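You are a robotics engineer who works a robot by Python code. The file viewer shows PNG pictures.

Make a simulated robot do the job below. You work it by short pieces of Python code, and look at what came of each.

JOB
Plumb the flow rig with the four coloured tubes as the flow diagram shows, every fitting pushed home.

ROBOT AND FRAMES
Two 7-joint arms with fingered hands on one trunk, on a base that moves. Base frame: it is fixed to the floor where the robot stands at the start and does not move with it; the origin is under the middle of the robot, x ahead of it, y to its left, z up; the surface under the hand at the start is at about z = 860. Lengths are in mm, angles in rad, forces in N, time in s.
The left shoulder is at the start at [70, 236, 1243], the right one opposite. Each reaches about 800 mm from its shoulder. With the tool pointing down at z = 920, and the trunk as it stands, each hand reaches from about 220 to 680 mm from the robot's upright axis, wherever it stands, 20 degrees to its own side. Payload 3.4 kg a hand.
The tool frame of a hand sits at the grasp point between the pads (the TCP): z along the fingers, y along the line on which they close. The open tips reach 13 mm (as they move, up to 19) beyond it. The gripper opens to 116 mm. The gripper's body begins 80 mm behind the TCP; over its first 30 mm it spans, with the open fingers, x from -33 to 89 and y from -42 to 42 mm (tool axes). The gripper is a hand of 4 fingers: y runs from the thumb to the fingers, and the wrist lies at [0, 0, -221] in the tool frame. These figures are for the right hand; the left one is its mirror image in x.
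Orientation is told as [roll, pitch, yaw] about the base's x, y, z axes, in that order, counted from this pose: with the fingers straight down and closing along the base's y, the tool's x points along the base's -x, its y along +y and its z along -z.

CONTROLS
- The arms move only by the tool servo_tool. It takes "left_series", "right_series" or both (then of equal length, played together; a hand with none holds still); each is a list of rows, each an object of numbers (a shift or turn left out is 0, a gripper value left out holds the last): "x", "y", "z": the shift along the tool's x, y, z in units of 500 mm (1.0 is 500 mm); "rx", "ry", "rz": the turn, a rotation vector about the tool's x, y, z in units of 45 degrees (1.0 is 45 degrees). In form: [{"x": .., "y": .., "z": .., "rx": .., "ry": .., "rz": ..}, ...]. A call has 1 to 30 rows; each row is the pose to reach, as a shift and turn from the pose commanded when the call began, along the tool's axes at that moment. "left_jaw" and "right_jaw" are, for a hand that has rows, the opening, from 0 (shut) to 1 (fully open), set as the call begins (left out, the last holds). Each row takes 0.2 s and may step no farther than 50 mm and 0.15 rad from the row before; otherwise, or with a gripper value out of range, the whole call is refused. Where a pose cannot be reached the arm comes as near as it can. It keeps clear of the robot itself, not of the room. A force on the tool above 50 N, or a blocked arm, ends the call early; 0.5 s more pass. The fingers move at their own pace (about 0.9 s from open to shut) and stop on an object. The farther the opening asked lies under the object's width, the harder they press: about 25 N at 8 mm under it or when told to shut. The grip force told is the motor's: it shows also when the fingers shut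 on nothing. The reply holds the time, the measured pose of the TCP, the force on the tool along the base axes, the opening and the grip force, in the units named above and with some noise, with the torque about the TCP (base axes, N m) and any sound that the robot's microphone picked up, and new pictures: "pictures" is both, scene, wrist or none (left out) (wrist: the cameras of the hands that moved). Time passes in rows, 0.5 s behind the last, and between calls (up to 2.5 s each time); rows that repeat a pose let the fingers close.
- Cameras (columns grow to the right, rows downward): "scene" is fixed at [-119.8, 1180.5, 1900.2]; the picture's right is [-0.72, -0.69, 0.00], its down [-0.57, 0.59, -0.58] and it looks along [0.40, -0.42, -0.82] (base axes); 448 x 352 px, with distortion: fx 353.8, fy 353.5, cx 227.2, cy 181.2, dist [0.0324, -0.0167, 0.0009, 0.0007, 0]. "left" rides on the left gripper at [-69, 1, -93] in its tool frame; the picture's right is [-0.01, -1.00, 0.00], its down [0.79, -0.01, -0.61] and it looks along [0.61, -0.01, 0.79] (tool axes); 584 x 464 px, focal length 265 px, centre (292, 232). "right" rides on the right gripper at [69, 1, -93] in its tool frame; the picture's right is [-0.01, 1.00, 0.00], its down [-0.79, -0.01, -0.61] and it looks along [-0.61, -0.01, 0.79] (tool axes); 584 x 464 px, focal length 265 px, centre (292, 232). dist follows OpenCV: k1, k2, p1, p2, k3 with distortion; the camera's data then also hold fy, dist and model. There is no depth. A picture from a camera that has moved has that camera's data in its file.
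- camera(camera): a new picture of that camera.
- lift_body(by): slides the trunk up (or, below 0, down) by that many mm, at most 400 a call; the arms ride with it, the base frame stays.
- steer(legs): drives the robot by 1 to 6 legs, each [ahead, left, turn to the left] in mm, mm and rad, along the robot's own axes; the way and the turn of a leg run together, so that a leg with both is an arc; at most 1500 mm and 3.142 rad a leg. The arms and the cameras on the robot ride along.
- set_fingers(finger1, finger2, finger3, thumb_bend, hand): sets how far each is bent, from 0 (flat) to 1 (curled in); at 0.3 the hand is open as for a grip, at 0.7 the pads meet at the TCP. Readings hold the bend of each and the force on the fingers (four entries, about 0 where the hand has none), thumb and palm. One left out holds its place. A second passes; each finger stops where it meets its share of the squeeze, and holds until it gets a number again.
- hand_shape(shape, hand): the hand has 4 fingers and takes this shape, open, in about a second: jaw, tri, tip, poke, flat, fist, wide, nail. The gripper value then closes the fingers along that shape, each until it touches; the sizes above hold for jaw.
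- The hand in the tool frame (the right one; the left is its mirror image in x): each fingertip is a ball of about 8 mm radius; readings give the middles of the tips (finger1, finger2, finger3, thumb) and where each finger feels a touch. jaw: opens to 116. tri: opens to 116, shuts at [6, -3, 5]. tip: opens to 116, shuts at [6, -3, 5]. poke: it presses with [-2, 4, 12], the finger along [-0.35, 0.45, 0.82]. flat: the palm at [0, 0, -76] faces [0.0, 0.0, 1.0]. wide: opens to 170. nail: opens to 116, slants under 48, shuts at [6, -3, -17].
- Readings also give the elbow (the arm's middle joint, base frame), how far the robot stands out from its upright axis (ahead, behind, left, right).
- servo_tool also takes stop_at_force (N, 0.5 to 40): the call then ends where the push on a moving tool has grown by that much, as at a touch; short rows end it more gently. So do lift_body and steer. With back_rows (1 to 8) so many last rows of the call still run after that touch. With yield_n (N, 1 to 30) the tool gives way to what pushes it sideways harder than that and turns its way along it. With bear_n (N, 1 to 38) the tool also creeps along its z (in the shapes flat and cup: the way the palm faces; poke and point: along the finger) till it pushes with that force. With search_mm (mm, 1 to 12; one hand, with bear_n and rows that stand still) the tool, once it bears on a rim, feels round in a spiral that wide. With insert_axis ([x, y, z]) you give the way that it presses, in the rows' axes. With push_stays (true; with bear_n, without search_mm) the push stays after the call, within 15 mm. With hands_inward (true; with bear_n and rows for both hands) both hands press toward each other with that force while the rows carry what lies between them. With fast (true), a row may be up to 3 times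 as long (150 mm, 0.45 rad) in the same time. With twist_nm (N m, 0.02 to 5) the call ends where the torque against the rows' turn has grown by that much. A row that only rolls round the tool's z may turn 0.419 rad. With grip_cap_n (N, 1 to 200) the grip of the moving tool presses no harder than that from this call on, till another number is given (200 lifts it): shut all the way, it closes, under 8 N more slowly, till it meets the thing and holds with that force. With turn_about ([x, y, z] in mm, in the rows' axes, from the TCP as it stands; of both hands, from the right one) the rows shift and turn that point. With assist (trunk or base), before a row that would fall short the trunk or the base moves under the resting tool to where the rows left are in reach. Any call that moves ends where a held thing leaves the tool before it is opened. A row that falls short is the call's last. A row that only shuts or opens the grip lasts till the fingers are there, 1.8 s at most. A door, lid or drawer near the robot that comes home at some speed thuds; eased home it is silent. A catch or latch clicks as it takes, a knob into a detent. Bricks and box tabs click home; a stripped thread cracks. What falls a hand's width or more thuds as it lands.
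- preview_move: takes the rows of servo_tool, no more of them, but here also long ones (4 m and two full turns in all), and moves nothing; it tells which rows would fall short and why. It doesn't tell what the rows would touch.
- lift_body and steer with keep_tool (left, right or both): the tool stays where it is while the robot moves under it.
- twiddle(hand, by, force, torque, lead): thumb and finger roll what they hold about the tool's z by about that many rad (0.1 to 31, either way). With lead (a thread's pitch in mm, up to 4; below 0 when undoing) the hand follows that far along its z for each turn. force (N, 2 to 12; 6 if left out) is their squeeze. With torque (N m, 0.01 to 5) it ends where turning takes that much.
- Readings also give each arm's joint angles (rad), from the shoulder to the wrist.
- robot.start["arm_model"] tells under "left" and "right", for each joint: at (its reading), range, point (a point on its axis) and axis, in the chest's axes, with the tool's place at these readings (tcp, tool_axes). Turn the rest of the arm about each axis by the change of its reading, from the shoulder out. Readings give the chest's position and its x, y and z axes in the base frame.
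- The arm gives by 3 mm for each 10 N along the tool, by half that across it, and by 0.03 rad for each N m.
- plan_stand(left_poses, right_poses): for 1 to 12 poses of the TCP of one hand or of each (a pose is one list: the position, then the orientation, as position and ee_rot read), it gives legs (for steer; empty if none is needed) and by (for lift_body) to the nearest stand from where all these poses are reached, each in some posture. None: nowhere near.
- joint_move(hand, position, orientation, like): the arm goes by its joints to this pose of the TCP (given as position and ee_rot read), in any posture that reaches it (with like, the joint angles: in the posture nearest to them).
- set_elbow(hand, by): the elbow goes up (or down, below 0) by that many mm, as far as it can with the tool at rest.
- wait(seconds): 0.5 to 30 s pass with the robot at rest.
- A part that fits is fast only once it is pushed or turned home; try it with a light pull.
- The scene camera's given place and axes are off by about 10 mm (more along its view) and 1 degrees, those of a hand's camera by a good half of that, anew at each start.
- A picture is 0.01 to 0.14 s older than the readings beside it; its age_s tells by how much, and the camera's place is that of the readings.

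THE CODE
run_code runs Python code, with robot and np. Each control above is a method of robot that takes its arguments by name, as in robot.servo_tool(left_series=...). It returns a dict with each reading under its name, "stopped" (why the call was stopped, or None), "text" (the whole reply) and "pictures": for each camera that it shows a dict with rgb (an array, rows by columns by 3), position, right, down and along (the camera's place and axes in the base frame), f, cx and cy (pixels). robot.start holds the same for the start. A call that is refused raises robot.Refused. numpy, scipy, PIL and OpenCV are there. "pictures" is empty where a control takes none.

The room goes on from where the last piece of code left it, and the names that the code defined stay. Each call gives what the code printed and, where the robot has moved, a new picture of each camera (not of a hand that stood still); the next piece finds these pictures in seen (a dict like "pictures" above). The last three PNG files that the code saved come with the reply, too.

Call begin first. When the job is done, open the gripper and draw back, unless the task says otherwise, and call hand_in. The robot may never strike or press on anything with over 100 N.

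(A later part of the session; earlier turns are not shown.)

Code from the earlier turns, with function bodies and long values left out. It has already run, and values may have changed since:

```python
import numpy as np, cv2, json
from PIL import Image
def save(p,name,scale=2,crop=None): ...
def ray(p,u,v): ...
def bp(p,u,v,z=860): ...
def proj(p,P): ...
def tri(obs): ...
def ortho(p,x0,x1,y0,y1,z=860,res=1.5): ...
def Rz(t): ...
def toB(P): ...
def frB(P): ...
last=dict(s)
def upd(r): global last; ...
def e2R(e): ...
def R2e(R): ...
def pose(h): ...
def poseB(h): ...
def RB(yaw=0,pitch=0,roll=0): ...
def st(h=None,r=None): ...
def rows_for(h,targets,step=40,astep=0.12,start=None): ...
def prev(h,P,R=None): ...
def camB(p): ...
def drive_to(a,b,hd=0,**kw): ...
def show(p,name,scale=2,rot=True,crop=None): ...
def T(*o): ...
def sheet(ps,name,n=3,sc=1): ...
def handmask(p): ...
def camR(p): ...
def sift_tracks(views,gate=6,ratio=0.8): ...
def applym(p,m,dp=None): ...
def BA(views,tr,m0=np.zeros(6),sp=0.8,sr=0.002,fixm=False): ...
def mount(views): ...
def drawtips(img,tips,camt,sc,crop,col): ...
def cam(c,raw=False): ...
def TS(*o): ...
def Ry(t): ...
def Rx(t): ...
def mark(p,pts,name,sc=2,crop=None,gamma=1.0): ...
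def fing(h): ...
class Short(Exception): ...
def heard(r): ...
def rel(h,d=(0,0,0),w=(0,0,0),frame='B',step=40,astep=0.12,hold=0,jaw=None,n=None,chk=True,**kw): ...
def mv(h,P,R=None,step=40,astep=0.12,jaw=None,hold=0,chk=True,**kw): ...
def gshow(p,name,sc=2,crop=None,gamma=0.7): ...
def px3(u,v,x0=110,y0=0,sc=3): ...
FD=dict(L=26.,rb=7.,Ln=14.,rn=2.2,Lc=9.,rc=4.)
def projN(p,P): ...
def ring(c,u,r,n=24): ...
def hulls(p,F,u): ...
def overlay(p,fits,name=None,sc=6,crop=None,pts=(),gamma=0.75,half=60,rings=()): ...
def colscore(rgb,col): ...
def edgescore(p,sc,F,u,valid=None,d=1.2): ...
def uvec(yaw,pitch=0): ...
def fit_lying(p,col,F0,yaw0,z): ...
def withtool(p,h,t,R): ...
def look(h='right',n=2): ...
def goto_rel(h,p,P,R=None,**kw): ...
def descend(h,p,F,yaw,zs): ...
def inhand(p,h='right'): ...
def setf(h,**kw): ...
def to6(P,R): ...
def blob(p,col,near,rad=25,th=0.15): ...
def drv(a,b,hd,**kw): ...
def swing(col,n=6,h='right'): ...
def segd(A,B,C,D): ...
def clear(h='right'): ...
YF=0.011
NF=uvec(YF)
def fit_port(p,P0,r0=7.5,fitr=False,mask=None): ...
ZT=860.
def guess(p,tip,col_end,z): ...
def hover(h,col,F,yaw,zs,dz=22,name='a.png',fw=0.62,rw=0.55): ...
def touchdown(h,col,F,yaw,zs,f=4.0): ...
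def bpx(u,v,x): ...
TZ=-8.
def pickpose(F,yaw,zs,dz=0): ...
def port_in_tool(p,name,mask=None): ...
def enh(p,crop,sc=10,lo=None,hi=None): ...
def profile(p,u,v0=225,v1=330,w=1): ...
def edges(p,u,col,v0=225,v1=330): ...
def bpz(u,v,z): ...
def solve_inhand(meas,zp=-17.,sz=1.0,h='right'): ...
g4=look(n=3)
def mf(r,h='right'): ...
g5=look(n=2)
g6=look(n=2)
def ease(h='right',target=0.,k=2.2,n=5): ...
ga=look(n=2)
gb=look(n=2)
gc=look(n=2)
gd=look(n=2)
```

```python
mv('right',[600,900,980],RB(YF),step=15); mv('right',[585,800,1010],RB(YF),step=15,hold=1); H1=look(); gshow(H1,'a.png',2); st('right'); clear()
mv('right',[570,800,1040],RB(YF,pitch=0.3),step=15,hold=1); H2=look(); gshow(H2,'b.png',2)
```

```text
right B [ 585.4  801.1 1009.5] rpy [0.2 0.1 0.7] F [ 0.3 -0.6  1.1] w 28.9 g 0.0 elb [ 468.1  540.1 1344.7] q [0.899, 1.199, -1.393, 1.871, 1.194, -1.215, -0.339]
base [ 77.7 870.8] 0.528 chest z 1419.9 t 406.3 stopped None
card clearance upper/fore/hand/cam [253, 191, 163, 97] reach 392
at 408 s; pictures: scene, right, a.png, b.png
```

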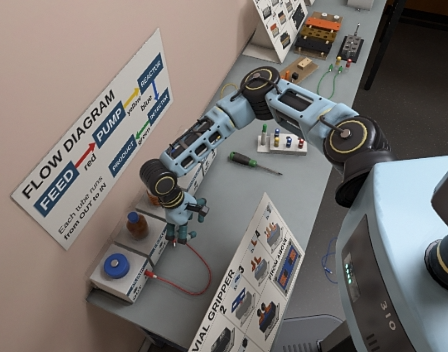

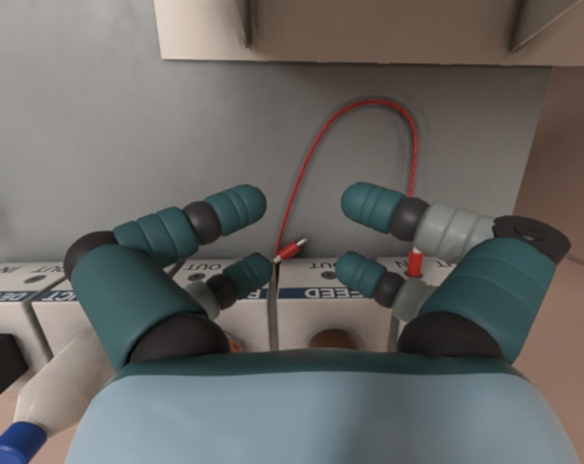

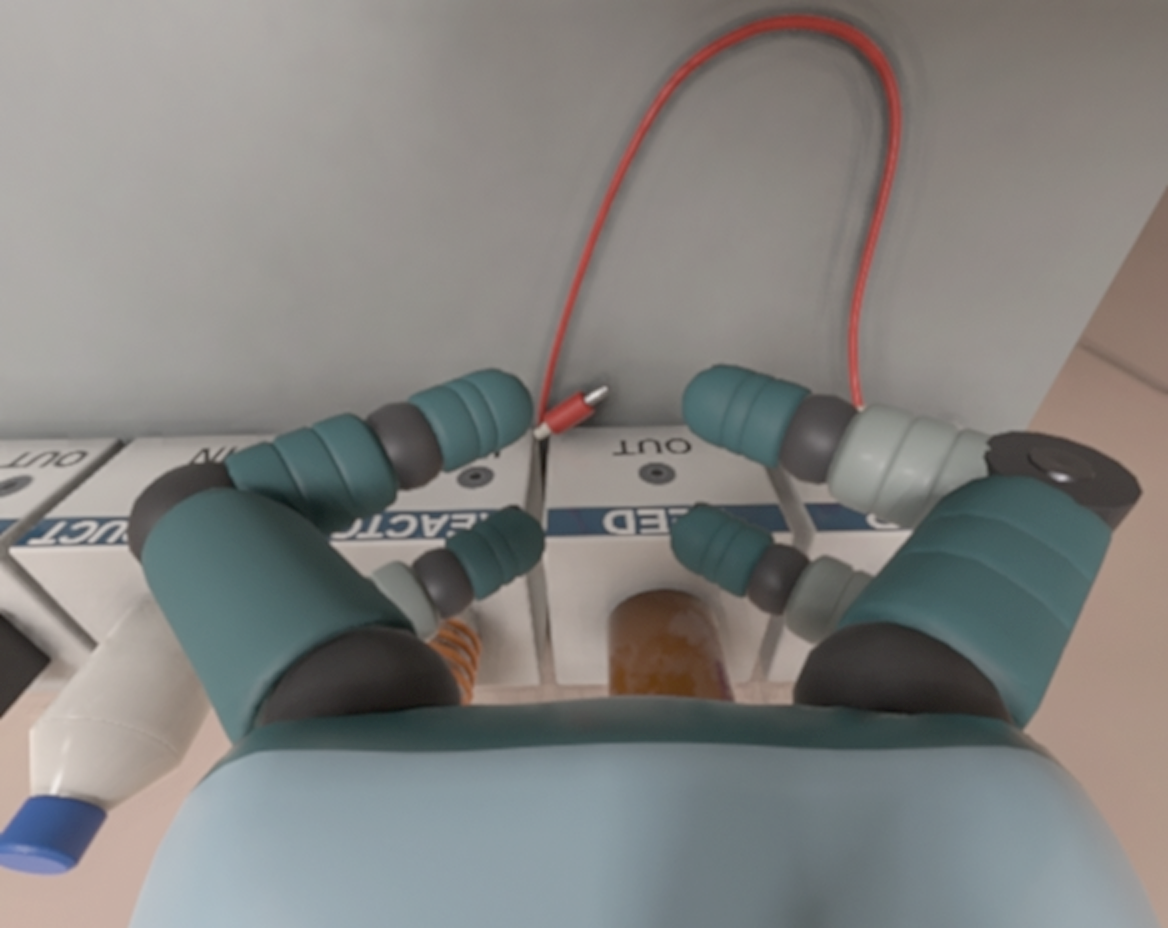

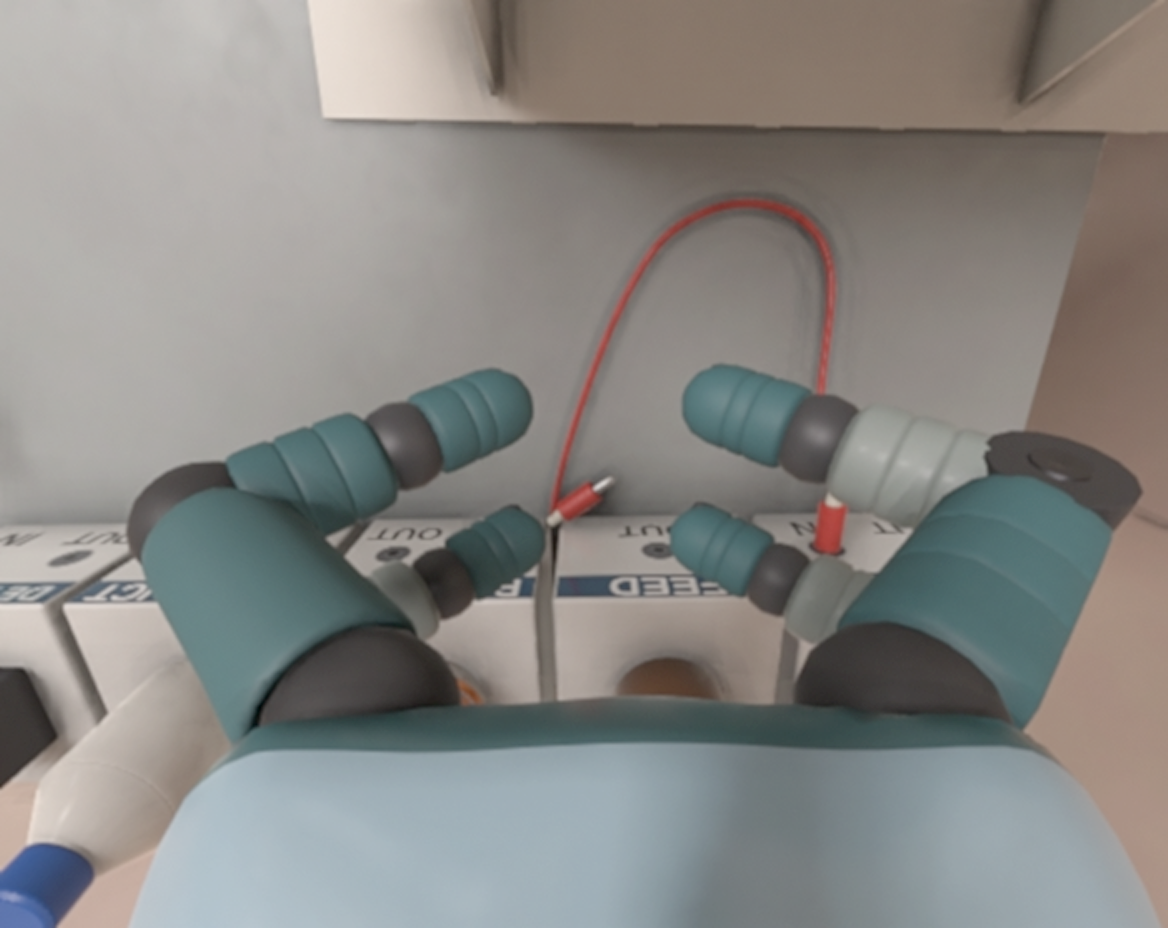

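```python
for uv in [(271,216),(274,190),(290,130),(315,75),(350,28),(400,10),(446,50),(428,170)]: print(bp(H1,*uv,862),end=' ')
print()
mv('right',[590,830,990],RB(-np.pi/2),step=15)
r=upd(robot.hand_shape(shape='jaw',hand='right'))
rel('right',jaw=0.03,hold=4,grip_cap_n=5); fing('right')
mv('right',[608,838,895],RB(-np.pi/2),step=12,stop_at_force=6,hold=1); st('right'); clear()
H3=look(); gshow(H3,'a.png',2)
```

```text
[680.9 770.8 862. ] [647.7 775.9 862. ] [585.6 794.  862. ] [541.7 815.3 862. ] [511.2 840.5 862. ] [501.1 875.8 862. ] [525.7 917.8 862. ] [626.8 933.9 862. ] 
tips [[19.0, 9.9, 5.1], [-17.7, 9.7, 5.2], [-19.1, -10.9, 4.6], [19.0, -9.9, 5.0]] ff [0.0, 0.0, 0.0, 0.0, 0.0, 0.0] bend [0.69, 0.69, 0.68, 0.69] T [0.01, -0.01, 0.02]
right B [607.3 836.2 894.4] rpy [ -0.1  -0.2 -90.2] F [0.3 0.2 0.3] w 3.0 g 0.2 elb [ 474.1  612.  1276.7] q [0.777, 0.855, -1.41, 1.395, 1.108, -1.054, 1.148]
base [ 77.7 870.8] 0.528 chest z 1419.1 t 421.2 stopped None
card clearance upper/fore/hand/cam [171, 140, 184, 184] reach 482
at 421 s; pictures: scene, right, a.png
```

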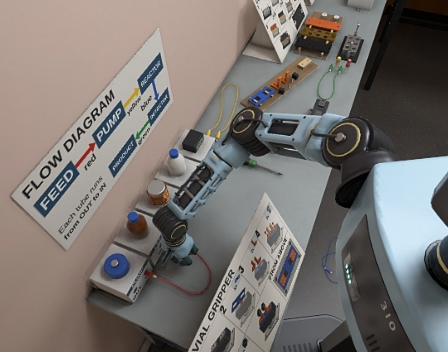

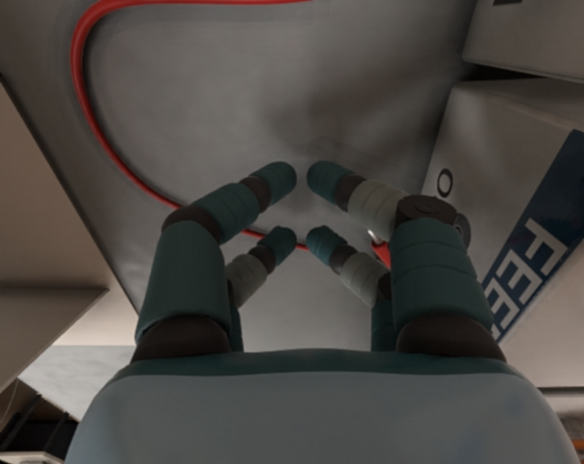

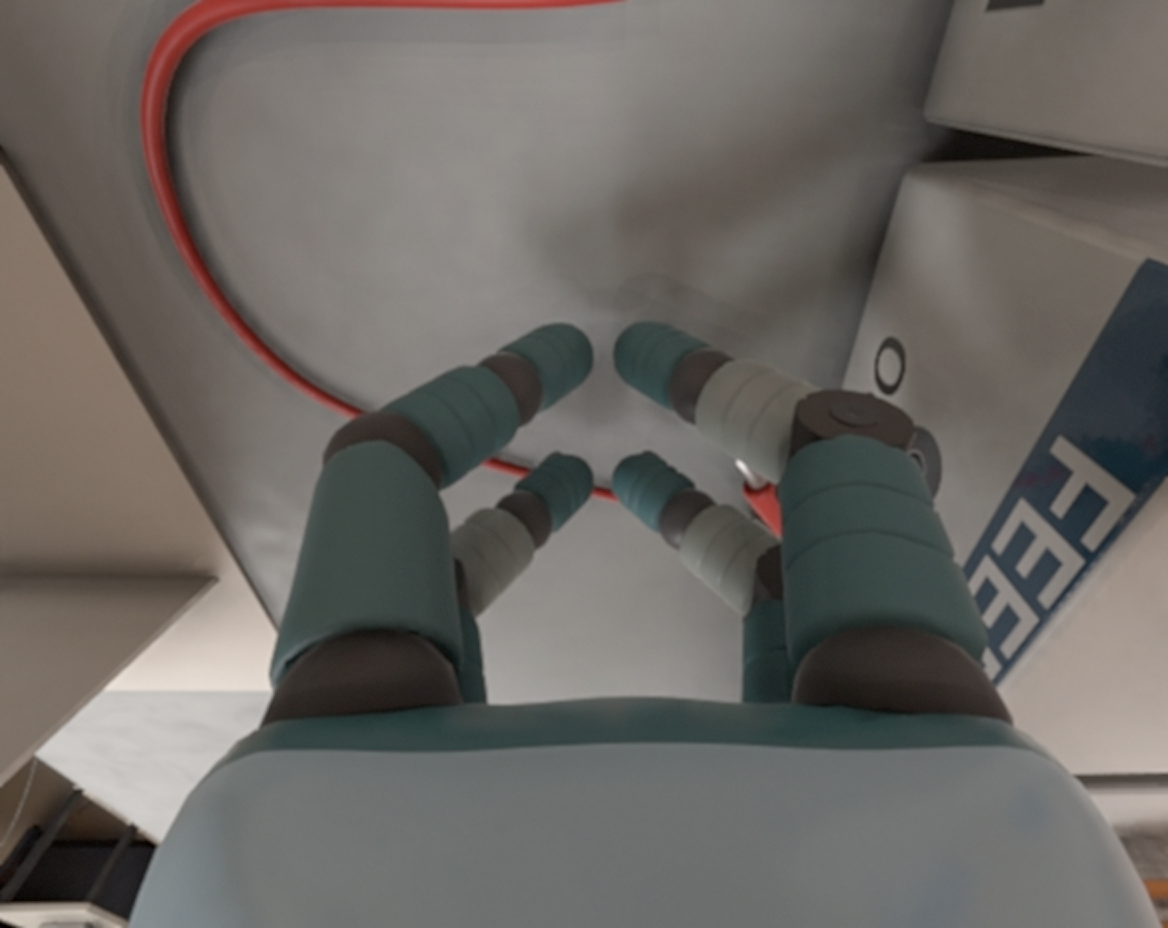

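```python
r=rel('right',(0,0,-26),step=1.5,stop_at_force=2,chk=False); st('right')
r=rel('right',(-10,-60,0),step=6,bear_n=1.5,chk=False); st('right'); s1=look(n=1)
r=rel('right',(-35,-60,0),step=6,bear_n=1.5,chk=False); st('right'); clear(); s2=look(n=1)
sheet([s1,s2],'a.png',2,1.5)
```

```text
STOPPED stopped in row 17 (right hand): the force on the tool changed by as much as was asked; the commanded pose now lies on the row's line, as far along as the tool got
right B [607.4 837.8 873.9] rpy [ -0.1  -0.2 -90.2] F [-0.1 -0.3 -0.3] w 3.0 g 0.2 elb [ 472.6  623.6 1270.2] q [0.75, 0.805, -1.412, 1.306, 1.103, -1.014, 1.119]
base [ 77.7 870.8] 0.528 chest z 1419.0 t 425.1 stopped stopped in row 17 (right hand): the force on the tool changed by as much as was asked; the commanded pose now lies on the row's line, as far along as the tool got
right B [597.1 777.7 874.3] rpy [ -0.1  -0.1 -90.2] F [-0.3  0.8  2.5] w 3.0 g 0.1 elb [ 464.5  578.7 1283.6] q [0.679, 0.976, -1.401, 1.429, 1.112, -0.946, 1.091]
base [ 77.7 870.8] 0.528 chest z 1419.1 t 427.8 stopped None
right B [563.2 717.3 873.8] rpy [ -0.1  -0.2 -90.2] F [-0.8 -0.1  1.7] w 3.4 g 0.0 elb [ 445.7  535.5 1310.7] q [0.574, 1.166, -1.415, 1.6, 1.077, -0.841, 1.124]
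base [ 77.7 870.8] 0.528 chest z 1419.1 t 430.7 stopped None
card clearance upper/fore/hand/cam [228, 116, 148, 148] reach 446
at 431 s; pictures: scene, right, a.png
```

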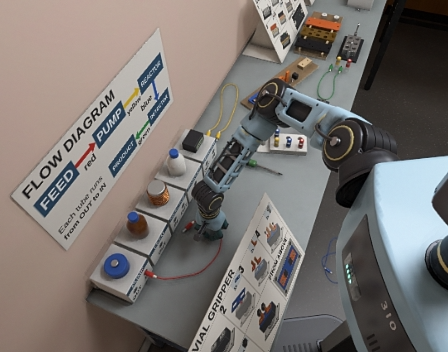

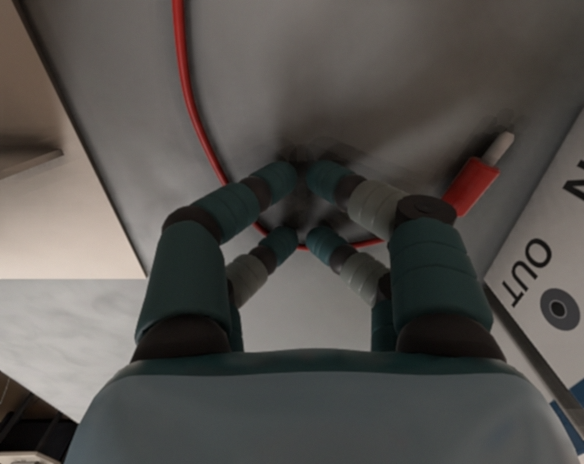

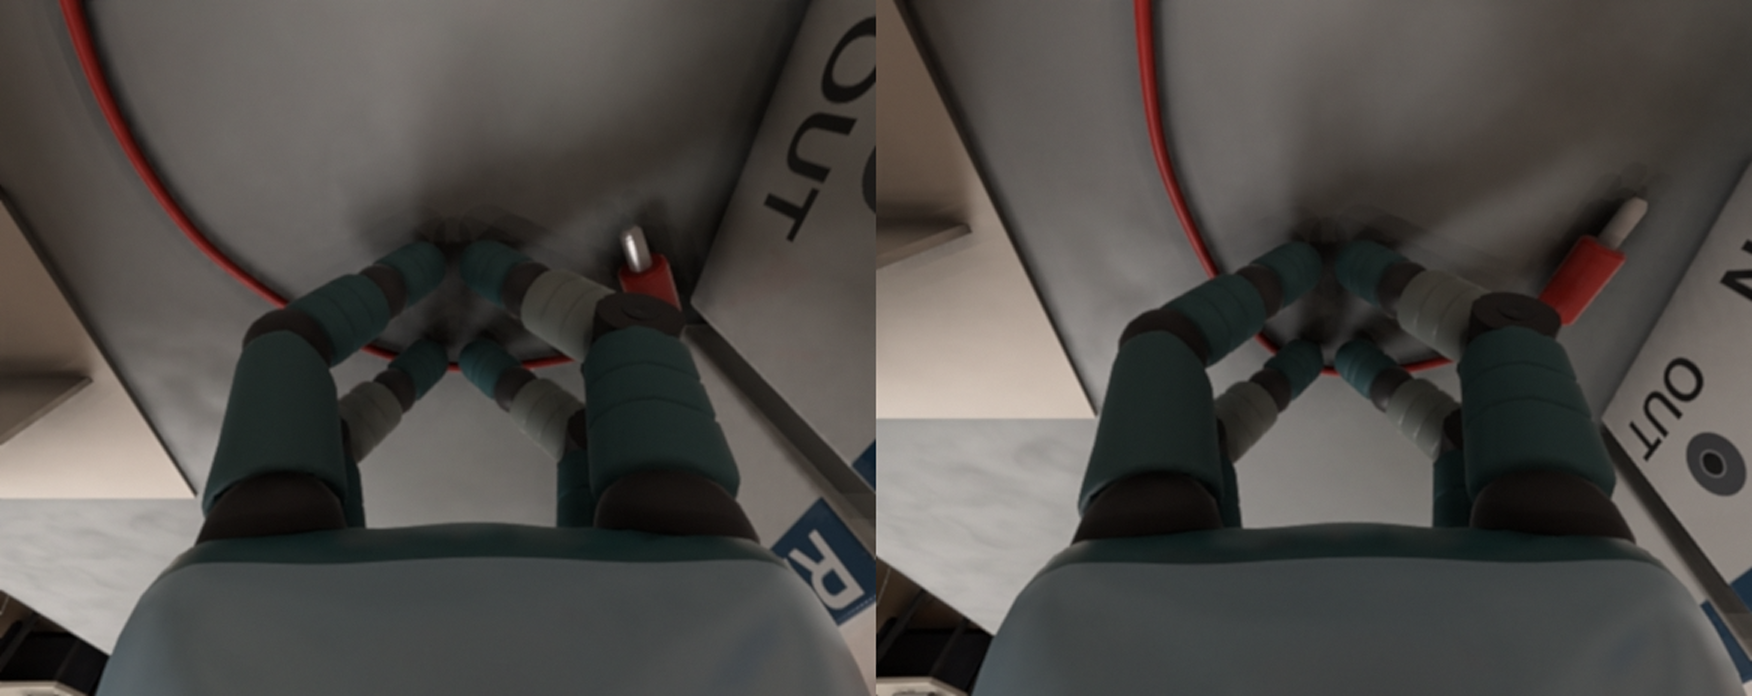

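```python
r=rel('right',(-25,-28,0),step=5,bear_n=1.5,chk=False); st('right'); clear()
rel('right',(8,10,0),step=5,chk=False); rel('right',(0,0,30),step=6); mv('right',[570,700,990],RB(-0.5),step=15)
mv('right',[570,690,990],RB(0.5),step=15,jaw=0.6,hold=2); H1=look(); gshow(H1,'a.png',2); clear()
```

```text
right B [536.1 689.5 873.6] rpy [ -0.1  -0.2 -90.2] F [0.8 1.4 1.4] w 2.7 g 0.0 elb [ 434.1  514.6 1323.9] q [0.511, 1.257, -1.429, 1.686, 1.037, -0.775, 1.164]
base [ 77.7 870.8] 0.528 chest z 1420.0 t 432.9 stopped None
card clearance upper/fore/hand/cam [247, 100, 123, 123] reach 429
card clearance upper/fore/hand/cam [294, 173, 154, 105] reach 378
at 440 s; pictures: scene, right, a.png
```

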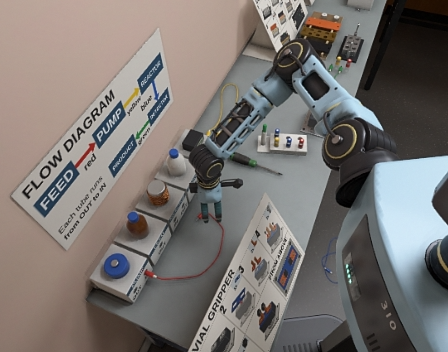

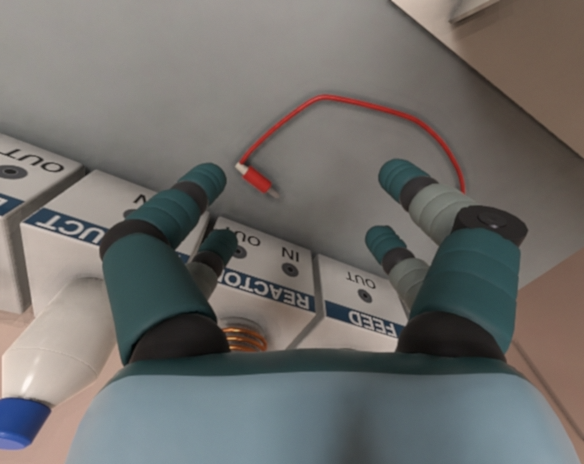

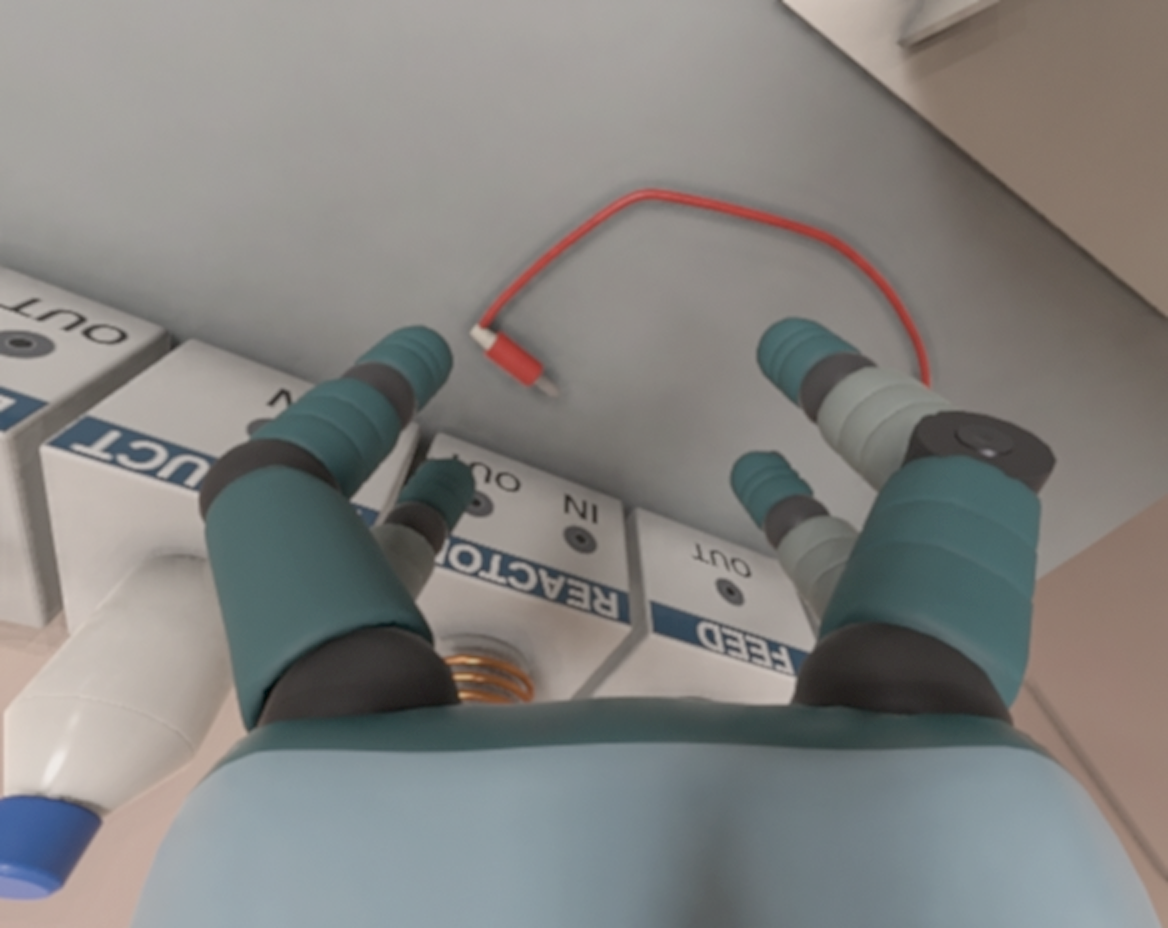

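```python
FD.update(L=25.,Ln=14.,Lc=10.5)
F0,y0=guess(H1,(279,197),(237,164),ZT+7); FA,yA=fit_lying(H1,'red',F0,y0,ZT+7); print(FA,np.degrees(yA))
overlay(H1,[(FA,uvec(yA))],'a.png',7,half=45)
P,R=pickpose(FA,yA,ZT,0)
for x in (-31,31):
    for y in (-77,77): print(P+R@[x,y,-42])
```

```text
[624.4 688.8 867. ] 75.06885605361208
[697.5 664.1 894. ]
[548.7 703.8 894. ]
[681.5 604.2 894. ]
[532.7 643.9 894. ]
at 440 s; pictures: a.png
```

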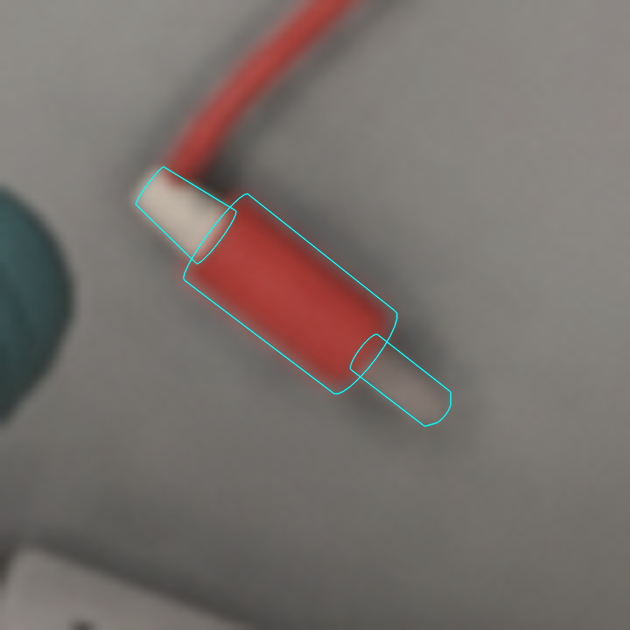

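```python
cA=FA-uvec(yA)*13
mv('right',[622,cA[1]-6,930],RB(YF),step=15,jaw=0.5,stop_at_force=6)
setf('right',finger1=0.4,thumb_bend=0.4,finger2=0.68,finger3=0.68); fing('right')
mv('right',[630,cA[1]-6,895],RB(YF),step=8,stop_at_force=5,hold=1); s1=look(n=1); st('right'); clear()
r=rel('right',(0,0,-24),step=1.5,stop_at_force=2,chk=False); st('right'); fing('right')
s2=look(n=1); sheet([s1,s2],'a.png',2,1.5)
```

```text
tips [[19.3, 49.7, 5.1], [-18.9, 28.4, 6.4], [-19.3, -29.8, 6.1], [19.3, -50.2, 4.3]] ff [0.0, 0.1, 0.1, 0.0, 0.0, 0.0] bend [0.42, 0.55, 0.54, 0.4] T [-0.02, -0.0, 0.03]
right B [629.6 669.5 894.3] rpy [-0.3 -0.3  0.6] F [ 0.3 -0.   0.5] w 87.6 g 0.0 elb [ 450.   532.3 1320.4] q [0.649, 1.196, -1.389, 1.391, 1.321, -0.846, -0.794]
base [ 77.7 870.8] 0.528 chest z 1418.8 t 447.5 stopped None
card clearance upper/fore/hand/cam [236, 166, 212, 192] reach 480
STOPPED stopped in row 16 (right hand): the force on the tool changed by as much as was asked; the commanded pose now lies on the row's line, as far along as the tool got
right B [629.3 668.  873.5] rpy [-0.3 -0.3  0.6] F [0.3 0.5 0.2] w 87.6 g 0.3 elb [ 454.6  542.7 1309.4] q [0.627, 1.143, -1.393, 1.319, 1.321, -0.813, -0.813]
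base [ 77.7 870.8] 0.528 chest z 1418.8 t 451.2 stopped stopped in row 16 (right hand): the force on the tool changed by as much as was asked; the commanded pose now lies on the row's line, as far along as the tool got
tips [[18.7, 50.9, 4.3], [-18.5, 11.3, 3.9], [-18.7, -11.0, 5.2], [19.3, -50.2, 4.3]] ff [0.0, 0.0, 0.2, 0.1, 0.0, 0.1] bend [0.4, 0.68, 0.68, 0.4] T [0.02, -0.03, -0.02]
at 451 s; pictures: scene, right, a.png
```

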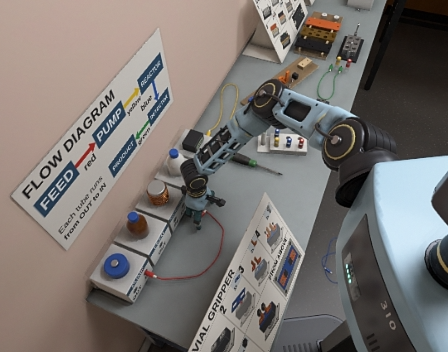

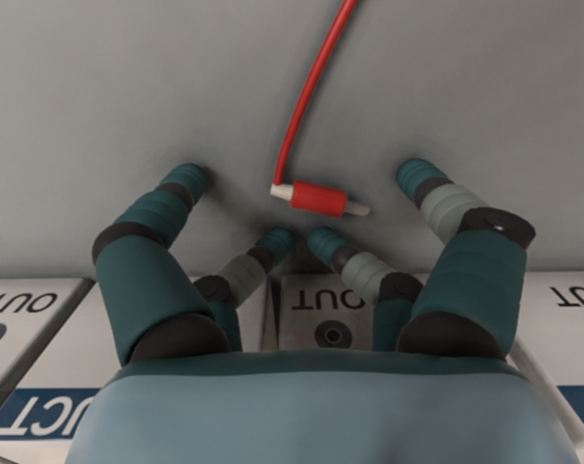

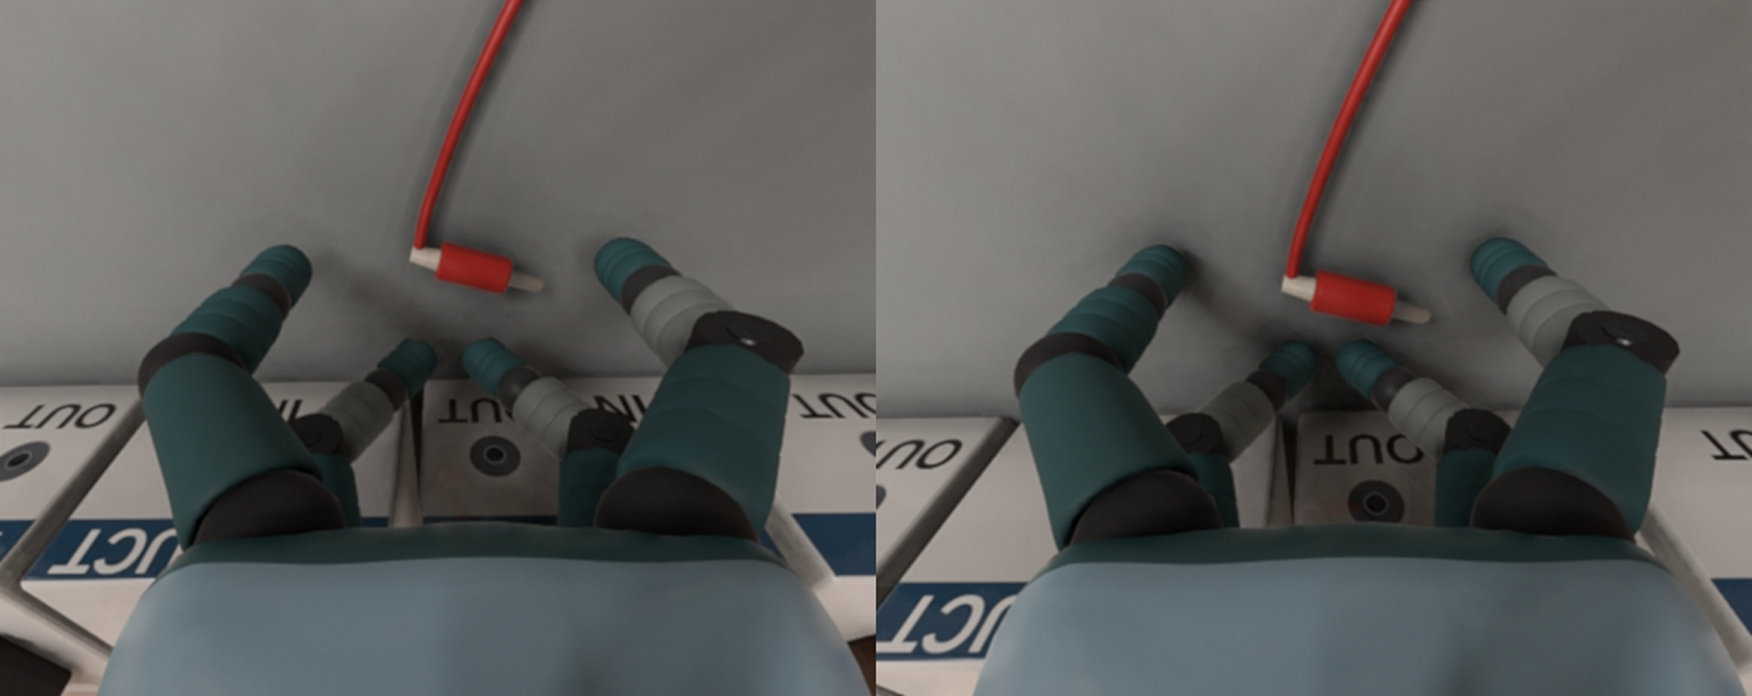

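```python
rel('right',(0,-3,0.7),n=1,chk=False)
r=rel('right',(-52,0,0),step=2.5,stop_at_force=4,chk=False); st('right'); clear(); s1=look(n=1)
rel('right',(6,0,0),step=3); rel('right',(0,0,35),step=7); rel('right',jaw=0.6,hold=2); mv('right',[575,670,960],RB(0.5),step=15,hold=2)
H1=look(); sheet([s1,H1],'a.png',2,1.5)
```

```text
right B [577.  665.7 875.5] rpy [-0.3 -0.3  0.6] F [-0.6  0.2  0.9] w 87.6 g 0.1 elb [ 439.6  518.2 1323.1] q [0.552, 1.248, -1.421, 1.541, 1.187, -0.756, -0.616]
base [ 77.7 870.8] 0.528 chest z 1418.8 t 456.8 stopped None
card clearance upper/fore/hand/cam [244, 133, 162, 154] reach 455
at 462 s; pictures: scene, right, a.png
```

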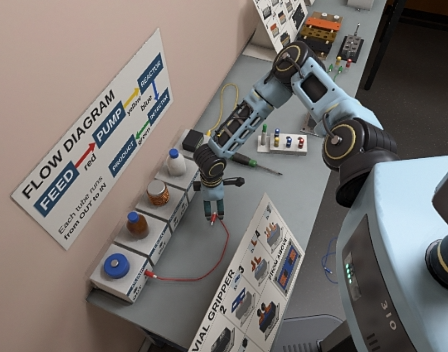

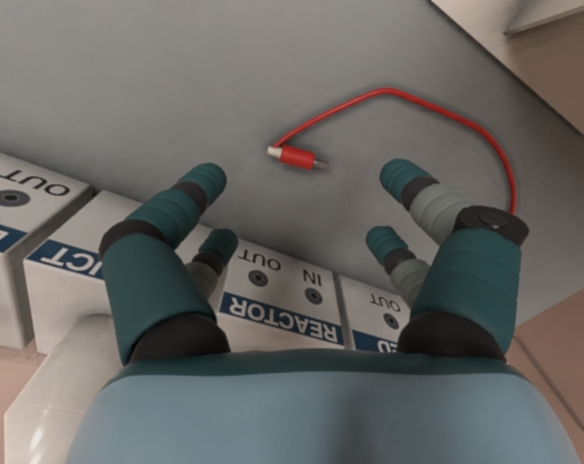

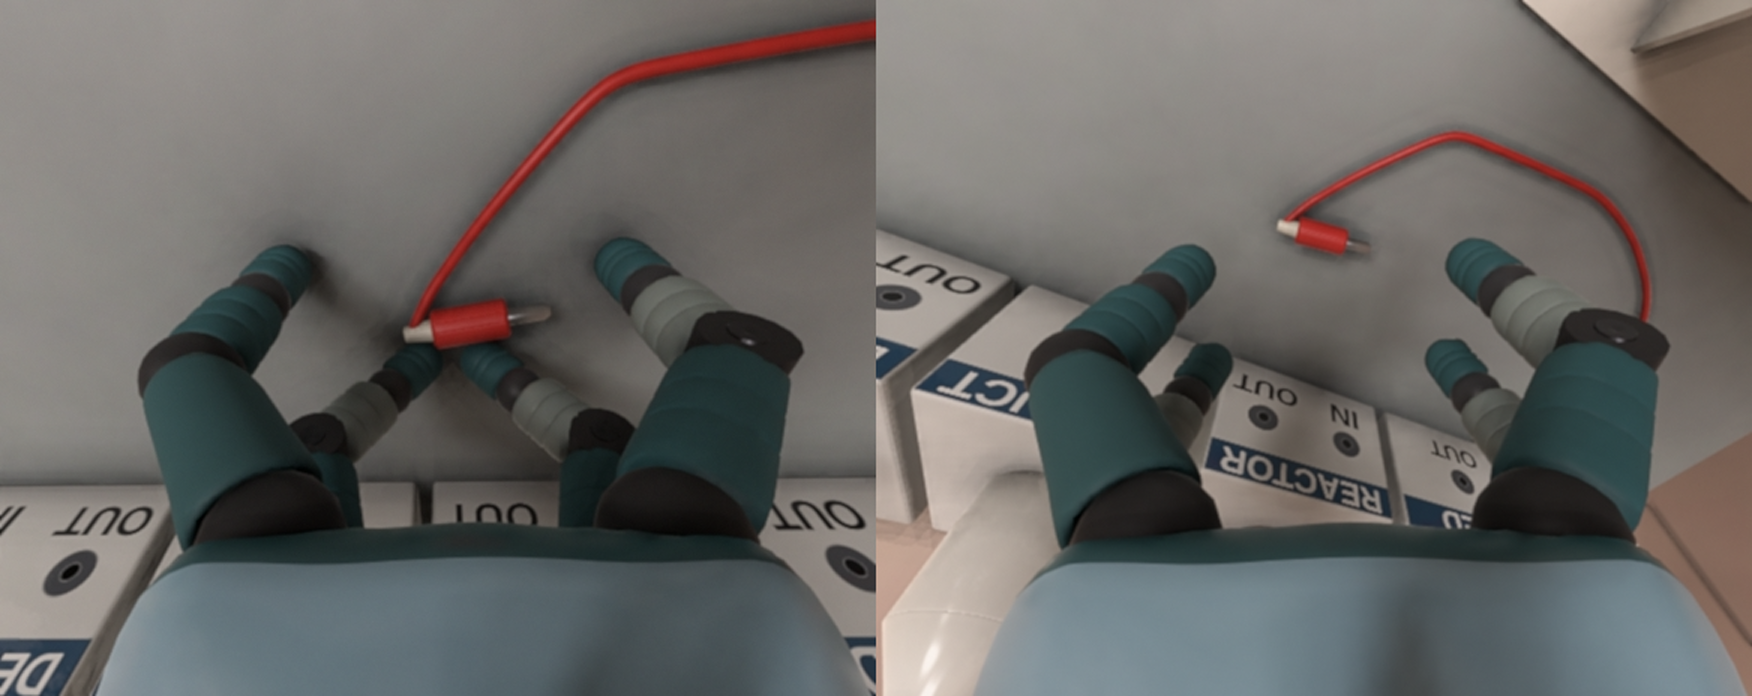

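```python
F0,y0=guess(H1,(329,165),(267,150),ZT+7); FA,yA=fit_lying(H1,'red',F0,y0,ZT+7); print(FA,np.degrees(yA))
print([bp(H1,*uv,862) for uv in [(276,146),(330,114),(385,90),(480,128)]])
nose=FA+uvec(yA)*9; print(nose)
def tipat(P,R,local=(-19,0,14)): return np.array(P,float)-R@np.array(local,float)
Rp=RB(YF,pitch=0.14)
mv('right',tipat([nose[0]-18,nose[1]+11,930],Rp),Rp,step=12)
setf('right',finger1=0.45,thumb_bend=0.45,finger2=0.68,finger3=0.68)
mv('right',tipat([nose[0]-18,nose[1]+11,876],Rp),Rp,step=8,stop_at_force=5,hold=4); s1=look(n=1); clear()
r=rel('right',(0,0,-20),step=1.5,stop_at_force=2,chk=False); st('right'); fing('right')
s2=look(n=1); sheet([s1,s2],'a.png',2,1.5)
```

```text
[577.9 684.1 867. ] 101.26944405635037
[array([581.5, 653.8, 862. ]), array([542.4, 678.4, 862. ]), array([511.7, 703.7, 862. ]), array([498.9, 783.7, 862. ])]
[576.1 692.9 867. ]
card clearance upper/fore/hand/cam [243, 128, 154, 132] reach 441
STOPPED stopped in row 12 (right hand): the force on the tool changed by as much as was asked; the commanded pose now lies on the row's line, as far along as the tool got
right B [540.5 701.7 878.3] rpy [0.1 8.4 0.6] F [0.4 0.  0.7] w 73.6 g 0.0 elb [ 444.5  531.9 1318. ] q [0.579, 1.187, -1.419, 1.566, 1.292, -0.894, -0.632]
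base [ 77.7 870.8] 0.528 chest z 1420.3 t 471.3 stopped stopped in row 12 (right hand): the force on the tool changed by as much as was asked; the commanded pose now lies on the row's line, as far along as the tool got
tips [[19.2, 43.9, 5.0], [-19.5, 10.0, 5.1], [-19.5, -11.0, 4.4], [18.6, -43.3, 4.7]] ff [0.0, 0.0, 0.1, 0.1, 0.0, 0.0] bend [0.45, 0.68, 0.68, 0.45] T [0.04, 0.01, 0.0]
at 471 s; pictures: scene, right, a.png
```

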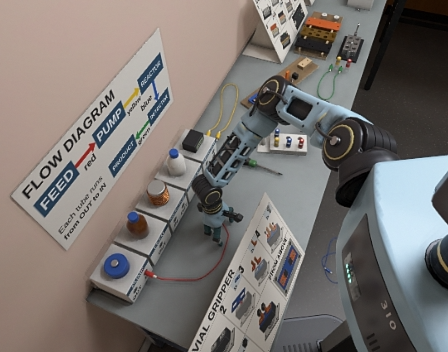

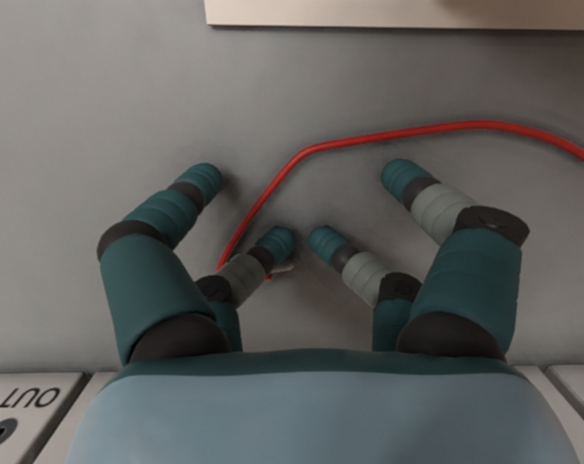

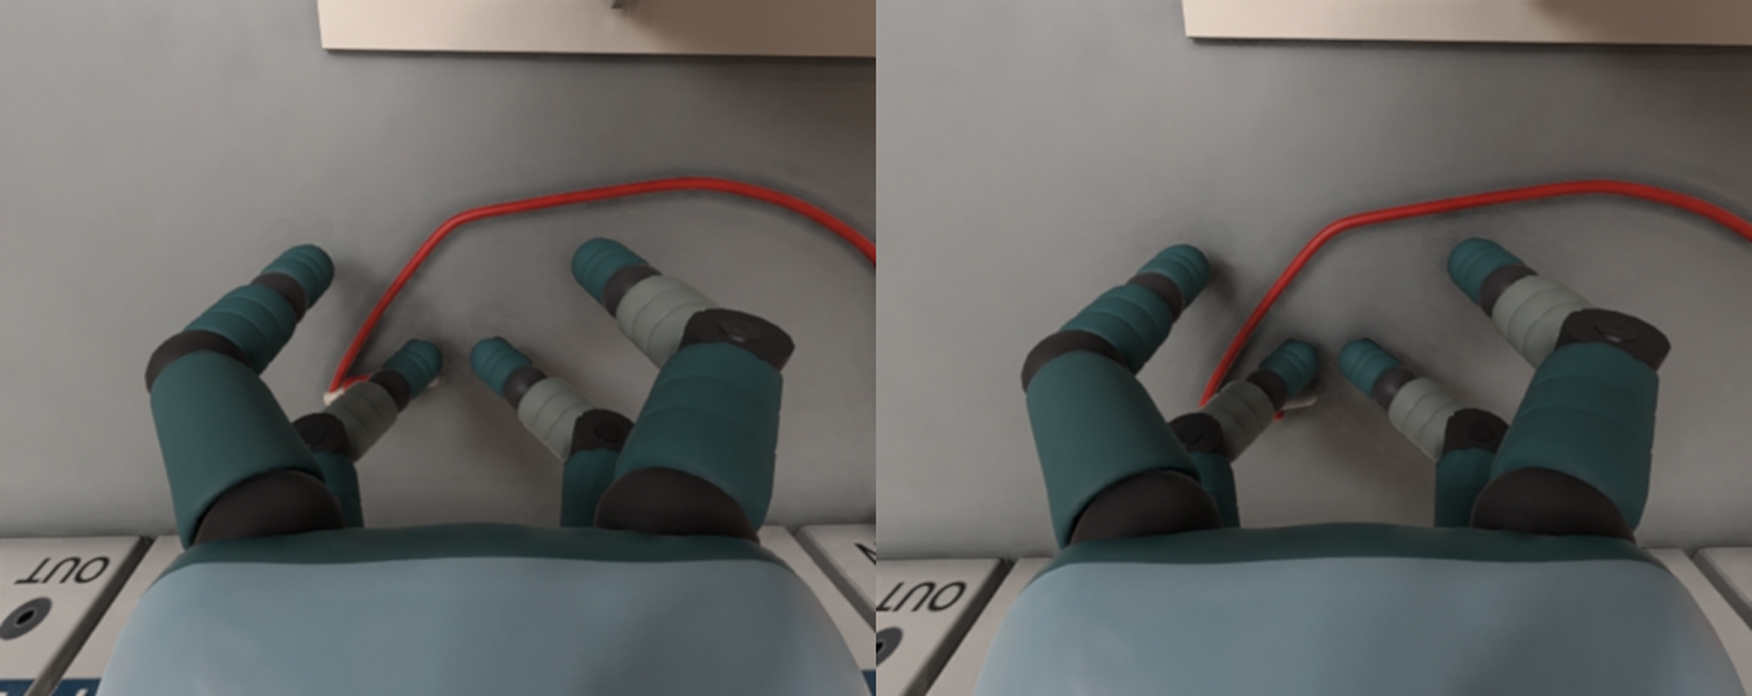

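```python
rel('right',(0,0,0.7),n=1,chk=False)
rel('right',(21,3,0),step=2,stop_at_force=4,chk=False); s1=look(n=1)
rel('right',(18,-5,0),step=2,stop_at_force=4,chk=False); s2=look(n=1)
rel('right',(-5,5,0),step=3); rel('right',(0,0,35),step=7); rel('right',jaw=0.6,hold=2); mv('right',[570,660,950],RB(0.7),step=15,hold=2)
H1=look(); sheet([s1,s2,H1],'a.png',3,1)
```

```text
at 482 s; pictures: scene, right, a.png
```

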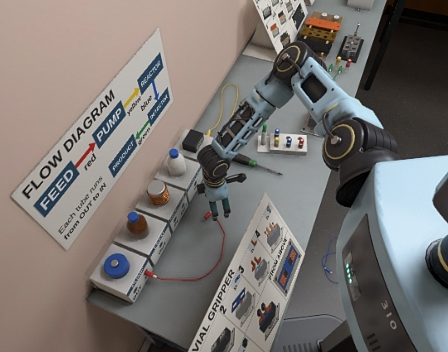

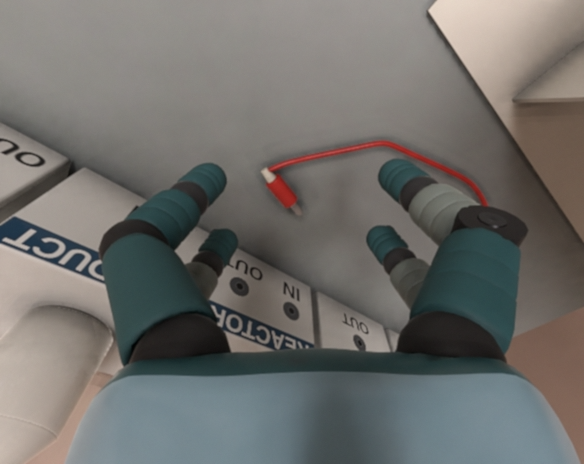

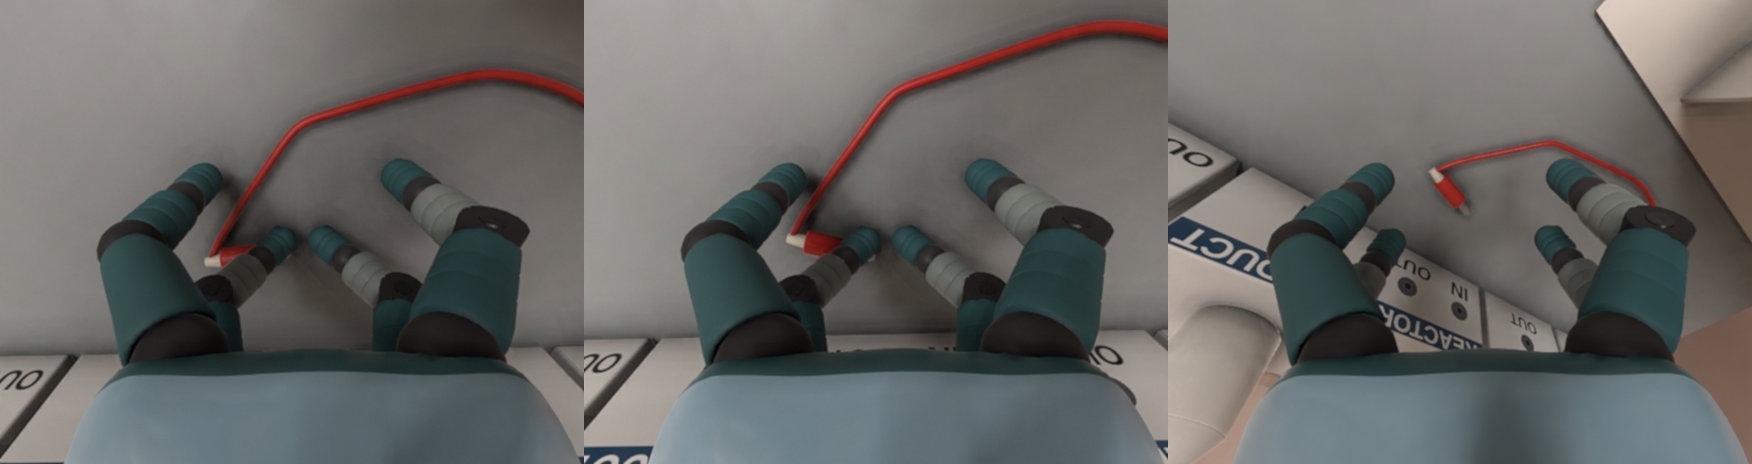

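```python
F0,y0=guess(H1,(300,214),(264,169),ZT+7); FA,yA=fit_lying(H1,'red',F0,y0,ZT+7); print(FA,np.degrees(yA))
P,R=pickpose(FA,yA,ZT,0)
print([R.T@(bp(H1,*uv,862)-P) for uv in [(272,168),(300,159),(340,150),(382,144)]])
def corners(P,R,yy=77):
    print([np.round(P+R@[x,y,-42]).tolist() for x in (-31,31) for y in (-yy,yy)])
corners(P,R)
overlay(H1,[(FA,uvec(yA))],'a.png',7,half=45);
```

```text
[604.9 681.  867. ] 74.0875278049709
[array([ -4.6,   4.1, -10. ]), array([-11.1,  25.8, -10. ]), array([-22.6,  53.9, -10. ]), array([-36.5,  81.1, -10. ])]
[[678.0, 655.0, 894.0], [529.0, 697.0, 894.0], [661.0, 596.0, 894.0], [512.0, 638.0, 894.0]]
at 482 s; pictures: a.png
```

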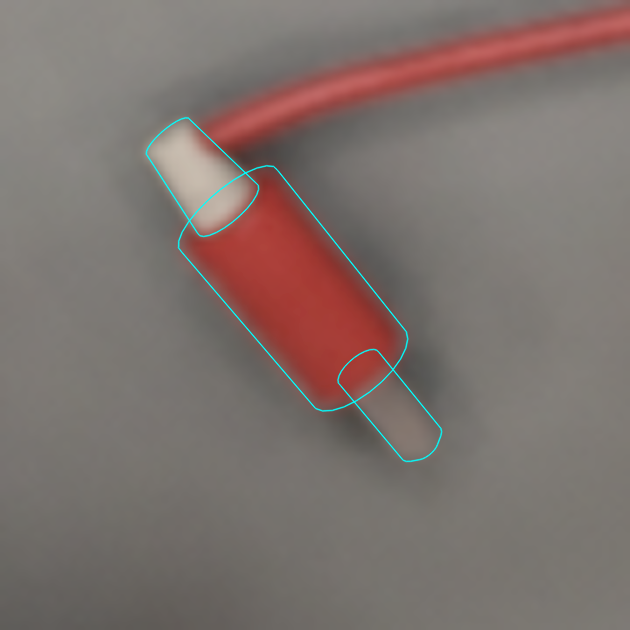

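```python
GS=15.5
def pickpose(F,yaw,zs,dz=0,dyaw=0):
    pin=np.array(F,float)-uvec(yaw)*GS; P=pin-uvec(yaw+dyaw)*19; P[2]=zs+TZ+dz; return P,RB(yaw=yaw+dyaw)
def nail(h,opening=0.2):
    r=upd(robot.hand_shape(shape='nail',hand=h)); heard(r); rel(h,jaw=opening,hold=4,grip_cap_n=5)
def refit(h,col,F,yaw,zs,name=None):
    p=look(h); F2,y2=fit_lying(p,col,F,yaw,zs+7); t,R=p['tool']
    print('fit',F2,round(np.degrees(y2),1),'in tool',R.T@(F2-t))
    if name: overlay(p,[(F2,uvec(y2))],name,6,half=70)
    return p,F2,y2
P,R=pickpose(FA,yA,ZT,110,-0.1); mv('right',P-[15,0,0],R,step=15); nail('right',0.19)
P,R=pickpose(FA,yA,ZT,22,-0.1); mv('right',P,R,step=10,stop_at_force=4,hold=1); st('right'); clear(); fing('right')
p,FA,yA=refit('right','red',FA,yA,ZT,'a.png')
```

```text
right B [593.4 647.3 872.8] rpy [ 0.1 -0.1 68.4] F [-0.2 -1.   0.4] w 22.1 g 0.1 elb [ 440.6  518.2 1323.9] q [0.581, 1.248, -1.449, 1.456, 1.295, -0.728, -1.925]
base [ 77.7 870.8] 0.528 chest z 1420.7 t 491.6 stopped None
card clearance upper/fore/hand/cam [245, 148, 181, 181] reach 472
tips [[19.0, 19.0, -16.9], [-18.9, 20.5, -17.5], [-19.4, -19.3, -17.3], [18.6, -19.8, -17.6]] ff [0.0, 0.0, 0.0, 0.1, 0.0, 0.0] bend [0.67, 0.67, 0.67, 0.48] T [0.02, -0.02, 0.0]
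fit [605.4 679.3 867. ] 74.4 in tool [-34.4   0.    5.9]
at 492 s; pictures: scene, right, a.png
```

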